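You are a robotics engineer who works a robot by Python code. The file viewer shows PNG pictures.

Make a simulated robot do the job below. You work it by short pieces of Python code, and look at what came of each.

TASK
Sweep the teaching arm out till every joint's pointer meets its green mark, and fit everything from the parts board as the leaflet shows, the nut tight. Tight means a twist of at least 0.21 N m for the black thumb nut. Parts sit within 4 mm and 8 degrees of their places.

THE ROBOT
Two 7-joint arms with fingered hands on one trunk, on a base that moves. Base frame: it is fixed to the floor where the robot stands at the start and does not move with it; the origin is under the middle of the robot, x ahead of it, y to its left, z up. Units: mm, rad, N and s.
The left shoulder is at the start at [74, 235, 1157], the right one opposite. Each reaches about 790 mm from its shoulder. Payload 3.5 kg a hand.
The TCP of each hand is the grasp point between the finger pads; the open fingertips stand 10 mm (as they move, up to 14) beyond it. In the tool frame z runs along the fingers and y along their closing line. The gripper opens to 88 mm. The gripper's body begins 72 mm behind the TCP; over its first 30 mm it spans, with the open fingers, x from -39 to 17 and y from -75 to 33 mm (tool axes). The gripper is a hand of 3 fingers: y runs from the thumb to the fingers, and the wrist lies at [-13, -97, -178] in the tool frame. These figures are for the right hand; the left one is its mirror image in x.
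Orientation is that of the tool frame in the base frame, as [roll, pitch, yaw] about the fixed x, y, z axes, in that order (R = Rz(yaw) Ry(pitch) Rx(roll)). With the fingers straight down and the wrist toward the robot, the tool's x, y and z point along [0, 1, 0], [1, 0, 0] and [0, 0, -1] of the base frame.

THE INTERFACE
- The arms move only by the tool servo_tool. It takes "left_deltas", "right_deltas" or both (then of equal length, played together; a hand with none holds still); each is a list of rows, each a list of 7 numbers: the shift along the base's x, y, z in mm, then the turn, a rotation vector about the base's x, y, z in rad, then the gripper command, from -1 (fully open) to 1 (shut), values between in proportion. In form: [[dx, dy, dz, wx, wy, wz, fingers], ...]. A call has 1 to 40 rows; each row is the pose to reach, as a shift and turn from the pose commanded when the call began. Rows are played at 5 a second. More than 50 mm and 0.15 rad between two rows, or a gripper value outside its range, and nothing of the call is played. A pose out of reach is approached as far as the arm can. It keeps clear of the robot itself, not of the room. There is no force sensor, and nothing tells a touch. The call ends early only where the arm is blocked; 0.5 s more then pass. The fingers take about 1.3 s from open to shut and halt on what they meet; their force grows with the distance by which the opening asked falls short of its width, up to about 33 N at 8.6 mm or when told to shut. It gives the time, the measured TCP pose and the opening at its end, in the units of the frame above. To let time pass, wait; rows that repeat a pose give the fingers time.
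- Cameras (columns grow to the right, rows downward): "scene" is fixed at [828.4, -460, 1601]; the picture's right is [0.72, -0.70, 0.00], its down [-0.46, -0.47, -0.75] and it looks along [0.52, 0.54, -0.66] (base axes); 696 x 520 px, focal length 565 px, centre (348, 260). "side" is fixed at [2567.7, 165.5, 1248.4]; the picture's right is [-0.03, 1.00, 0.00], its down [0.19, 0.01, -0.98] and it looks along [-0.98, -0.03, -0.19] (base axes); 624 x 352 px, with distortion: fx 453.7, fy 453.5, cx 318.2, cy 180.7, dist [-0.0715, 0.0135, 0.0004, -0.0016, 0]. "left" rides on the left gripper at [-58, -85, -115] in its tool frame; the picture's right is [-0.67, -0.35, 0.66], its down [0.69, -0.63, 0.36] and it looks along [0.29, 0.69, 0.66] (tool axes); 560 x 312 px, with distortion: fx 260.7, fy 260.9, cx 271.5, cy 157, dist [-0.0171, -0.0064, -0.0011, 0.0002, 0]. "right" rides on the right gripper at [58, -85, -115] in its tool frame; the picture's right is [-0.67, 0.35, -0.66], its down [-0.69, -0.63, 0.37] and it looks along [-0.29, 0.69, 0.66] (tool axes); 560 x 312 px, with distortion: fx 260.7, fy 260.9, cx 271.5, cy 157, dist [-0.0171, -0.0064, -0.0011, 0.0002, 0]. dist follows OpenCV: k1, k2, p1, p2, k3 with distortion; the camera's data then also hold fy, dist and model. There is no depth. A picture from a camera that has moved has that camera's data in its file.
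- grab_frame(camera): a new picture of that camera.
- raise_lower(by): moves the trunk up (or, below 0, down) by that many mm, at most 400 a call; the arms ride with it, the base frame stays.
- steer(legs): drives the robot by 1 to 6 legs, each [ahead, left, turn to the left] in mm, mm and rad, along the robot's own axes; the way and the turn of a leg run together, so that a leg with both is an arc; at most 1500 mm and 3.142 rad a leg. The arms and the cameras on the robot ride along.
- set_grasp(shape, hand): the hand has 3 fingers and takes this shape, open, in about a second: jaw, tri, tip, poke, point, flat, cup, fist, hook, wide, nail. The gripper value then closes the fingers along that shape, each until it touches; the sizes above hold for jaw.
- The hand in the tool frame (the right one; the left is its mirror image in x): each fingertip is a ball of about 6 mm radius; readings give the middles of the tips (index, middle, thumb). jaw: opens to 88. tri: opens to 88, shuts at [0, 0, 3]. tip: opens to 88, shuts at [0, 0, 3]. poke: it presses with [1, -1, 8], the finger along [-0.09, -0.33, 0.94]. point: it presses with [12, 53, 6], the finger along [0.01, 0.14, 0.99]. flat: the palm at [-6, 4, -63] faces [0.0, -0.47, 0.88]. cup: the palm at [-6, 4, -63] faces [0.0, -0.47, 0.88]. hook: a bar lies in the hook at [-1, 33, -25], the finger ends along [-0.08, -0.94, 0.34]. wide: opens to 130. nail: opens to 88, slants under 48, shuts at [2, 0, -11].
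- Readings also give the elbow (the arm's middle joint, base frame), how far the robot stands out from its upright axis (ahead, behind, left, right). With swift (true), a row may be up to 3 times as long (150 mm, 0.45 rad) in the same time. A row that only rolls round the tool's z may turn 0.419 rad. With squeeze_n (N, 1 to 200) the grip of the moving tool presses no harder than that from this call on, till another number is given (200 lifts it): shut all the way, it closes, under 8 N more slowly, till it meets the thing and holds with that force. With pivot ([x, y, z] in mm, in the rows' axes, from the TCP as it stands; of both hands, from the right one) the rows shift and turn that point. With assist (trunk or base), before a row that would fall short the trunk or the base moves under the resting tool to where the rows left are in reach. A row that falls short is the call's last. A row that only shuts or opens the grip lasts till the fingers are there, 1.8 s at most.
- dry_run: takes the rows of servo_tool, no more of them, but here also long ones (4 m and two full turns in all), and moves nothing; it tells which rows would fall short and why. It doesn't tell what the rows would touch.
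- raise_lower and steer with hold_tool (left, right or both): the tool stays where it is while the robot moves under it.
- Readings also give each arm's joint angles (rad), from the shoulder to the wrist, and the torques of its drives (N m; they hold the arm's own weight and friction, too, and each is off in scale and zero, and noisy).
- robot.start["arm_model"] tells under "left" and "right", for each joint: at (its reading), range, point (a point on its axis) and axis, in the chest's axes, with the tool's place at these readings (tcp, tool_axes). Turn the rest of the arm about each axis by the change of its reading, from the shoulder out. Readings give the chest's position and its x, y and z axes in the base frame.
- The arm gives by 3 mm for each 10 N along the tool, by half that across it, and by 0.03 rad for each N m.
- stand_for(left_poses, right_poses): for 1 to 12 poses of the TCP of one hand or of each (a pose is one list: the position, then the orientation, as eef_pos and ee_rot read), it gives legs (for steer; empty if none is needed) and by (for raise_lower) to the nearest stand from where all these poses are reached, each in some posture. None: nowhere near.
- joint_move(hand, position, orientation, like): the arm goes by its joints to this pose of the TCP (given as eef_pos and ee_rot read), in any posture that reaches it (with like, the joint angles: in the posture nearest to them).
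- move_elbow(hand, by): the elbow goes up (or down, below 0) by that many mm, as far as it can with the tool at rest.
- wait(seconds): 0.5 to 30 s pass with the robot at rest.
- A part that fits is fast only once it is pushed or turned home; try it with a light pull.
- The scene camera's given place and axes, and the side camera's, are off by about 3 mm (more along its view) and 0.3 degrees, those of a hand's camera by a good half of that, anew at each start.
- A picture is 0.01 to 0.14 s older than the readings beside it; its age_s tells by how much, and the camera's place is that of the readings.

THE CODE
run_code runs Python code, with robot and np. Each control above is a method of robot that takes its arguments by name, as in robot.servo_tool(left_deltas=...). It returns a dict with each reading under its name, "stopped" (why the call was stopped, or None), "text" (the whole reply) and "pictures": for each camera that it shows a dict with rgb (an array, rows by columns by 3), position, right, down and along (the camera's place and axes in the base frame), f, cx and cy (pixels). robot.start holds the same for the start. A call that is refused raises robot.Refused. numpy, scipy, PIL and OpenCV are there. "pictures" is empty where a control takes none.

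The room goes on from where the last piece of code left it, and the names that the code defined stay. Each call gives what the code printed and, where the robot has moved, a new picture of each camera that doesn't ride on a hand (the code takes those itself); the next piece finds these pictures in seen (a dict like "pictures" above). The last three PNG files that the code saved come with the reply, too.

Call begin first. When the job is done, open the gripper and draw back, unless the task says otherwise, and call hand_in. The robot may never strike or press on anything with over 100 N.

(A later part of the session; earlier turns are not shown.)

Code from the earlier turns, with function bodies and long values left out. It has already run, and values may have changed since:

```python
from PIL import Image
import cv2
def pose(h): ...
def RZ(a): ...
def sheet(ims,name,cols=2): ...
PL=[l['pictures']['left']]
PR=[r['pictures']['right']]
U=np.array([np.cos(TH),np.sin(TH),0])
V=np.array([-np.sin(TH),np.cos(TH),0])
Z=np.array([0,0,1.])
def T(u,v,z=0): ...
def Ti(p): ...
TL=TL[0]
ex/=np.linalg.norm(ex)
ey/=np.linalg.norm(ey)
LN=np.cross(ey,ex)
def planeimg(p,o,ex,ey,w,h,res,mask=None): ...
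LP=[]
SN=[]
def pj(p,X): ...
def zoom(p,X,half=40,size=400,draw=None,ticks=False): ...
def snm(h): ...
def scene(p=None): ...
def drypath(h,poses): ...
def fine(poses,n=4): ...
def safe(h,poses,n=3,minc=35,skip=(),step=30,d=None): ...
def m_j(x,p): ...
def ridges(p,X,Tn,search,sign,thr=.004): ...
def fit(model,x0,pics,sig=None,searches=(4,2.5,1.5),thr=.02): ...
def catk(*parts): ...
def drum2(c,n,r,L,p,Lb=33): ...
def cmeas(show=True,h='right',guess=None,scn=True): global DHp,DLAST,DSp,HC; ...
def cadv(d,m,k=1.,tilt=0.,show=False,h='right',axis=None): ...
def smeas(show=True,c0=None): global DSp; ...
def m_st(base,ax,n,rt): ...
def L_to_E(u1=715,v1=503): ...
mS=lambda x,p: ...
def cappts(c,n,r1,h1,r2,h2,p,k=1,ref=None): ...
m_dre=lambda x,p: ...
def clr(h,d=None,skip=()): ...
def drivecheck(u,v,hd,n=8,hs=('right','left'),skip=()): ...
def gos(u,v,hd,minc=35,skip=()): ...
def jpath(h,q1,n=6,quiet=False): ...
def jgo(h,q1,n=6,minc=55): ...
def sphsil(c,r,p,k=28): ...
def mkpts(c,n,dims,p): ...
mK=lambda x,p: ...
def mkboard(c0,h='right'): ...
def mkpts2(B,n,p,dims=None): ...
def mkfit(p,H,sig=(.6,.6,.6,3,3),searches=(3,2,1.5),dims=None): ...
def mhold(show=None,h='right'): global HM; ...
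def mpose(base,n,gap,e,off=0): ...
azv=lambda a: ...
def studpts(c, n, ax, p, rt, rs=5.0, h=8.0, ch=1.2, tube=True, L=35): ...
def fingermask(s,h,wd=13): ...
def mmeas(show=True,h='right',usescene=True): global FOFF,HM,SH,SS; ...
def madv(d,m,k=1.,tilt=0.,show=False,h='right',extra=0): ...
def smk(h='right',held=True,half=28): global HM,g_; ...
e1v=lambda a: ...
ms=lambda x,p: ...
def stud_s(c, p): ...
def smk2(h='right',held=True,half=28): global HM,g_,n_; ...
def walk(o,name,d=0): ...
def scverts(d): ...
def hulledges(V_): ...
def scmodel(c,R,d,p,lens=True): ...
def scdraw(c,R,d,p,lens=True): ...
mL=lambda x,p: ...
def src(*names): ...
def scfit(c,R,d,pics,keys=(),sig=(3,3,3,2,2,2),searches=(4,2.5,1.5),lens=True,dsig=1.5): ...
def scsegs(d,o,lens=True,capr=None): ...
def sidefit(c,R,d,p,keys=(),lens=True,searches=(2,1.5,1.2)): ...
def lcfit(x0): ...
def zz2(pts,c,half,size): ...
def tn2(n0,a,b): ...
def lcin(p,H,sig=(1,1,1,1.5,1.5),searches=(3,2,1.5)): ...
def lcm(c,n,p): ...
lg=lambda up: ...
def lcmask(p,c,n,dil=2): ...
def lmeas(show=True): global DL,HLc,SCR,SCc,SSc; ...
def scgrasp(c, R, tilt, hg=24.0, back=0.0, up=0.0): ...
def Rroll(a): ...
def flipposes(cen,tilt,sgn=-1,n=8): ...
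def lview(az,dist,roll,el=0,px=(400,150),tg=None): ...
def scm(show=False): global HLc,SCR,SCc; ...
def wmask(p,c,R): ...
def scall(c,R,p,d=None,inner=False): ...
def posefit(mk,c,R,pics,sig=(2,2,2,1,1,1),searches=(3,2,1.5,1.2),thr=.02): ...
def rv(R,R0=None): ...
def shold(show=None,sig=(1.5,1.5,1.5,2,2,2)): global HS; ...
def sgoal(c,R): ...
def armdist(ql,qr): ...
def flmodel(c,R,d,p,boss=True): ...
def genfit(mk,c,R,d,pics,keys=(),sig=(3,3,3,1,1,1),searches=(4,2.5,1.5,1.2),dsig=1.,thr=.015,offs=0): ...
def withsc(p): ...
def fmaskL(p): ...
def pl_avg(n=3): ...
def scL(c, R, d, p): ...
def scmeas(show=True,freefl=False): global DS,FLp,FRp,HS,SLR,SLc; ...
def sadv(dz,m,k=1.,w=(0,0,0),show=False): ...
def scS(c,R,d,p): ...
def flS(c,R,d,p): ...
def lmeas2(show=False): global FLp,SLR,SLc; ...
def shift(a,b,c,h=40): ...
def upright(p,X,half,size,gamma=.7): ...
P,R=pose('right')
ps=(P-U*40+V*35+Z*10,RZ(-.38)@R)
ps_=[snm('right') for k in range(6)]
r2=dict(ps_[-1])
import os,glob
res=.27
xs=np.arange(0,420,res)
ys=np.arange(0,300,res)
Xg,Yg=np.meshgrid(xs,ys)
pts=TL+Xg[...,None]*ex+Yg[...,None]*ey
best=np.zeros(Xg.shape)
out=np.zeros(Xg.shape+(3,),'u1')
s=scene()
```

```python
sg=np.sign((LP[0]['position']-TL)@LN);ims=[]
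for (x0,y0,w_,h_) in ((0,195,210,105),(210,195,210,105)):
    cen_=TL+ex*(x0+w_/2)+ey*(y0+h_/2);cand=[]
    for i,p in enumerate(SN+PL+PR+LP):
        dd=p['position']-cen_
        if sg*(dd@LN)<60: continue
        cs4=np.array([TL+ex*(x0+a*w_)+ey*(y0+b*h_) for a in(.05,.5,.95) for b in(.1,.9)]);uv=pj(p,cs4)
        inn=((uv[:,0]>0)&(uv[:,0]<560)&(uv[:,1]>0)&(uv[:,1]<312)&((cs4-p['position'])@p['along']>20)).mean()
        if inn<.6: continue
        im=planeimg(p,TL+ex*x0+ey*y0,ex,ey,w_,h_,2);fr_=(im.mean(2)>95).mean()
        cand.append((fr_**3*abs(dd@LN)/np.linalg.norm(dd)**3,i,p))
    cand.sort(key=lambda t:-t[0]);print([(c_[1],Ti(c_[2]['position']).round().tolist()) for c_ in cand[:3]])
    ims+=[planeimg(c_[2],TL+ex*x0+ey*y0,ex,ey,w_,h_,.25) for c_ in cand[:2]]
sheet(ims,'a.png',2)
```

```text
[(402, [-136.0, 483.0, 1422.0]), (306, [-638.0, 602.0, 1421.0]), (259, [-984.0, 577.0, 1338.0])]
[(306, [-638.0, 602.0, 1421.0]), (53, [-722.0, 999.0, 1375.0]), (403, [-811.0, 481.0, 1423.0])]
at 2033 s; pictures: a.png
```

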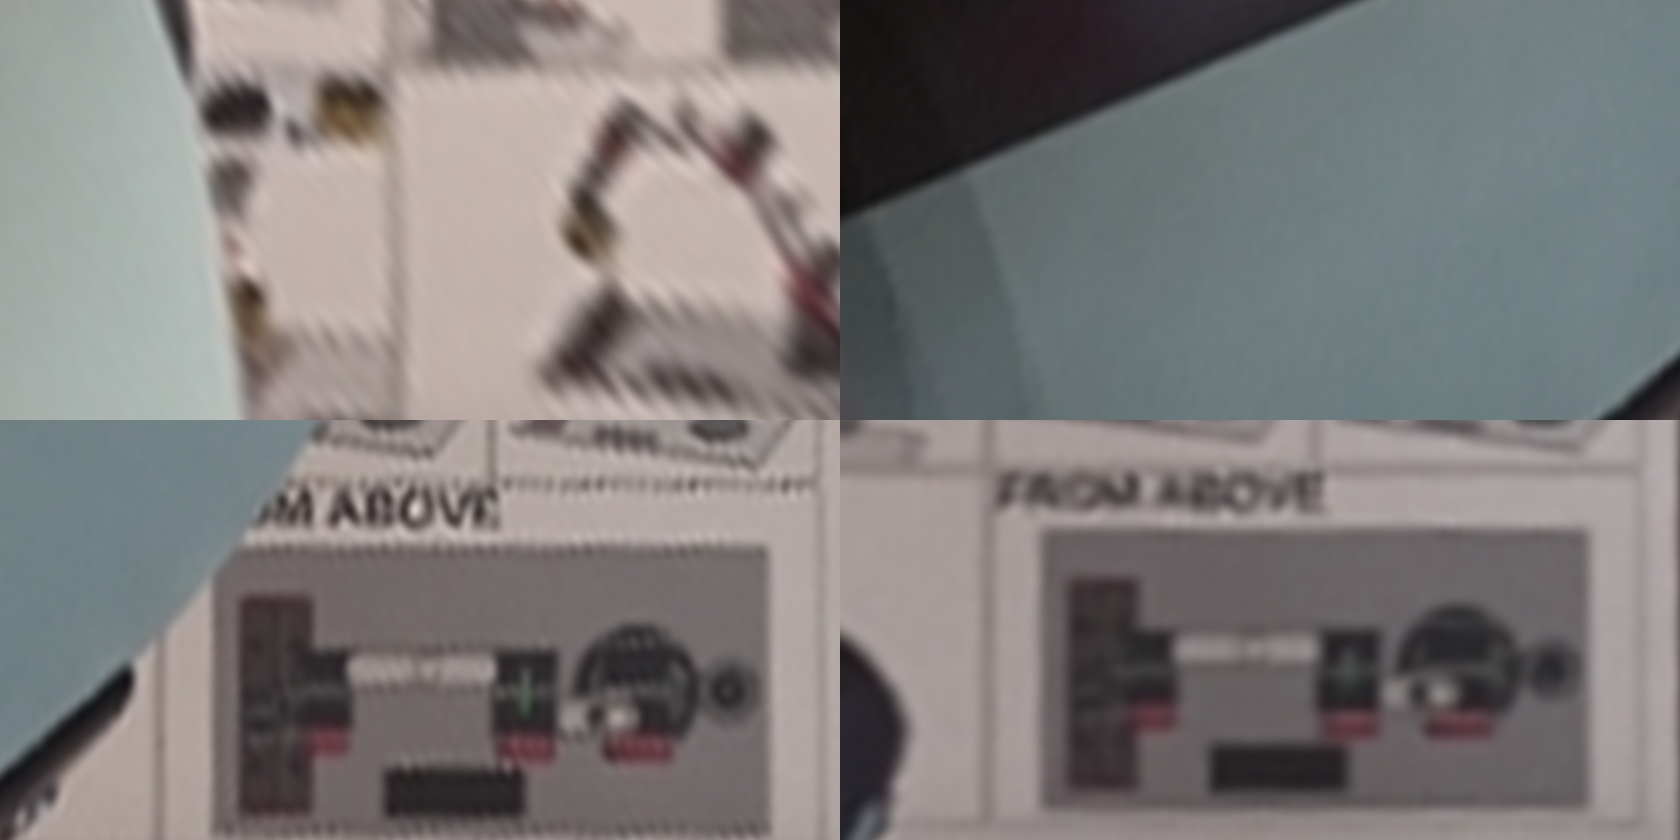

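Request:
hand_in()

```text
Handed in.
```

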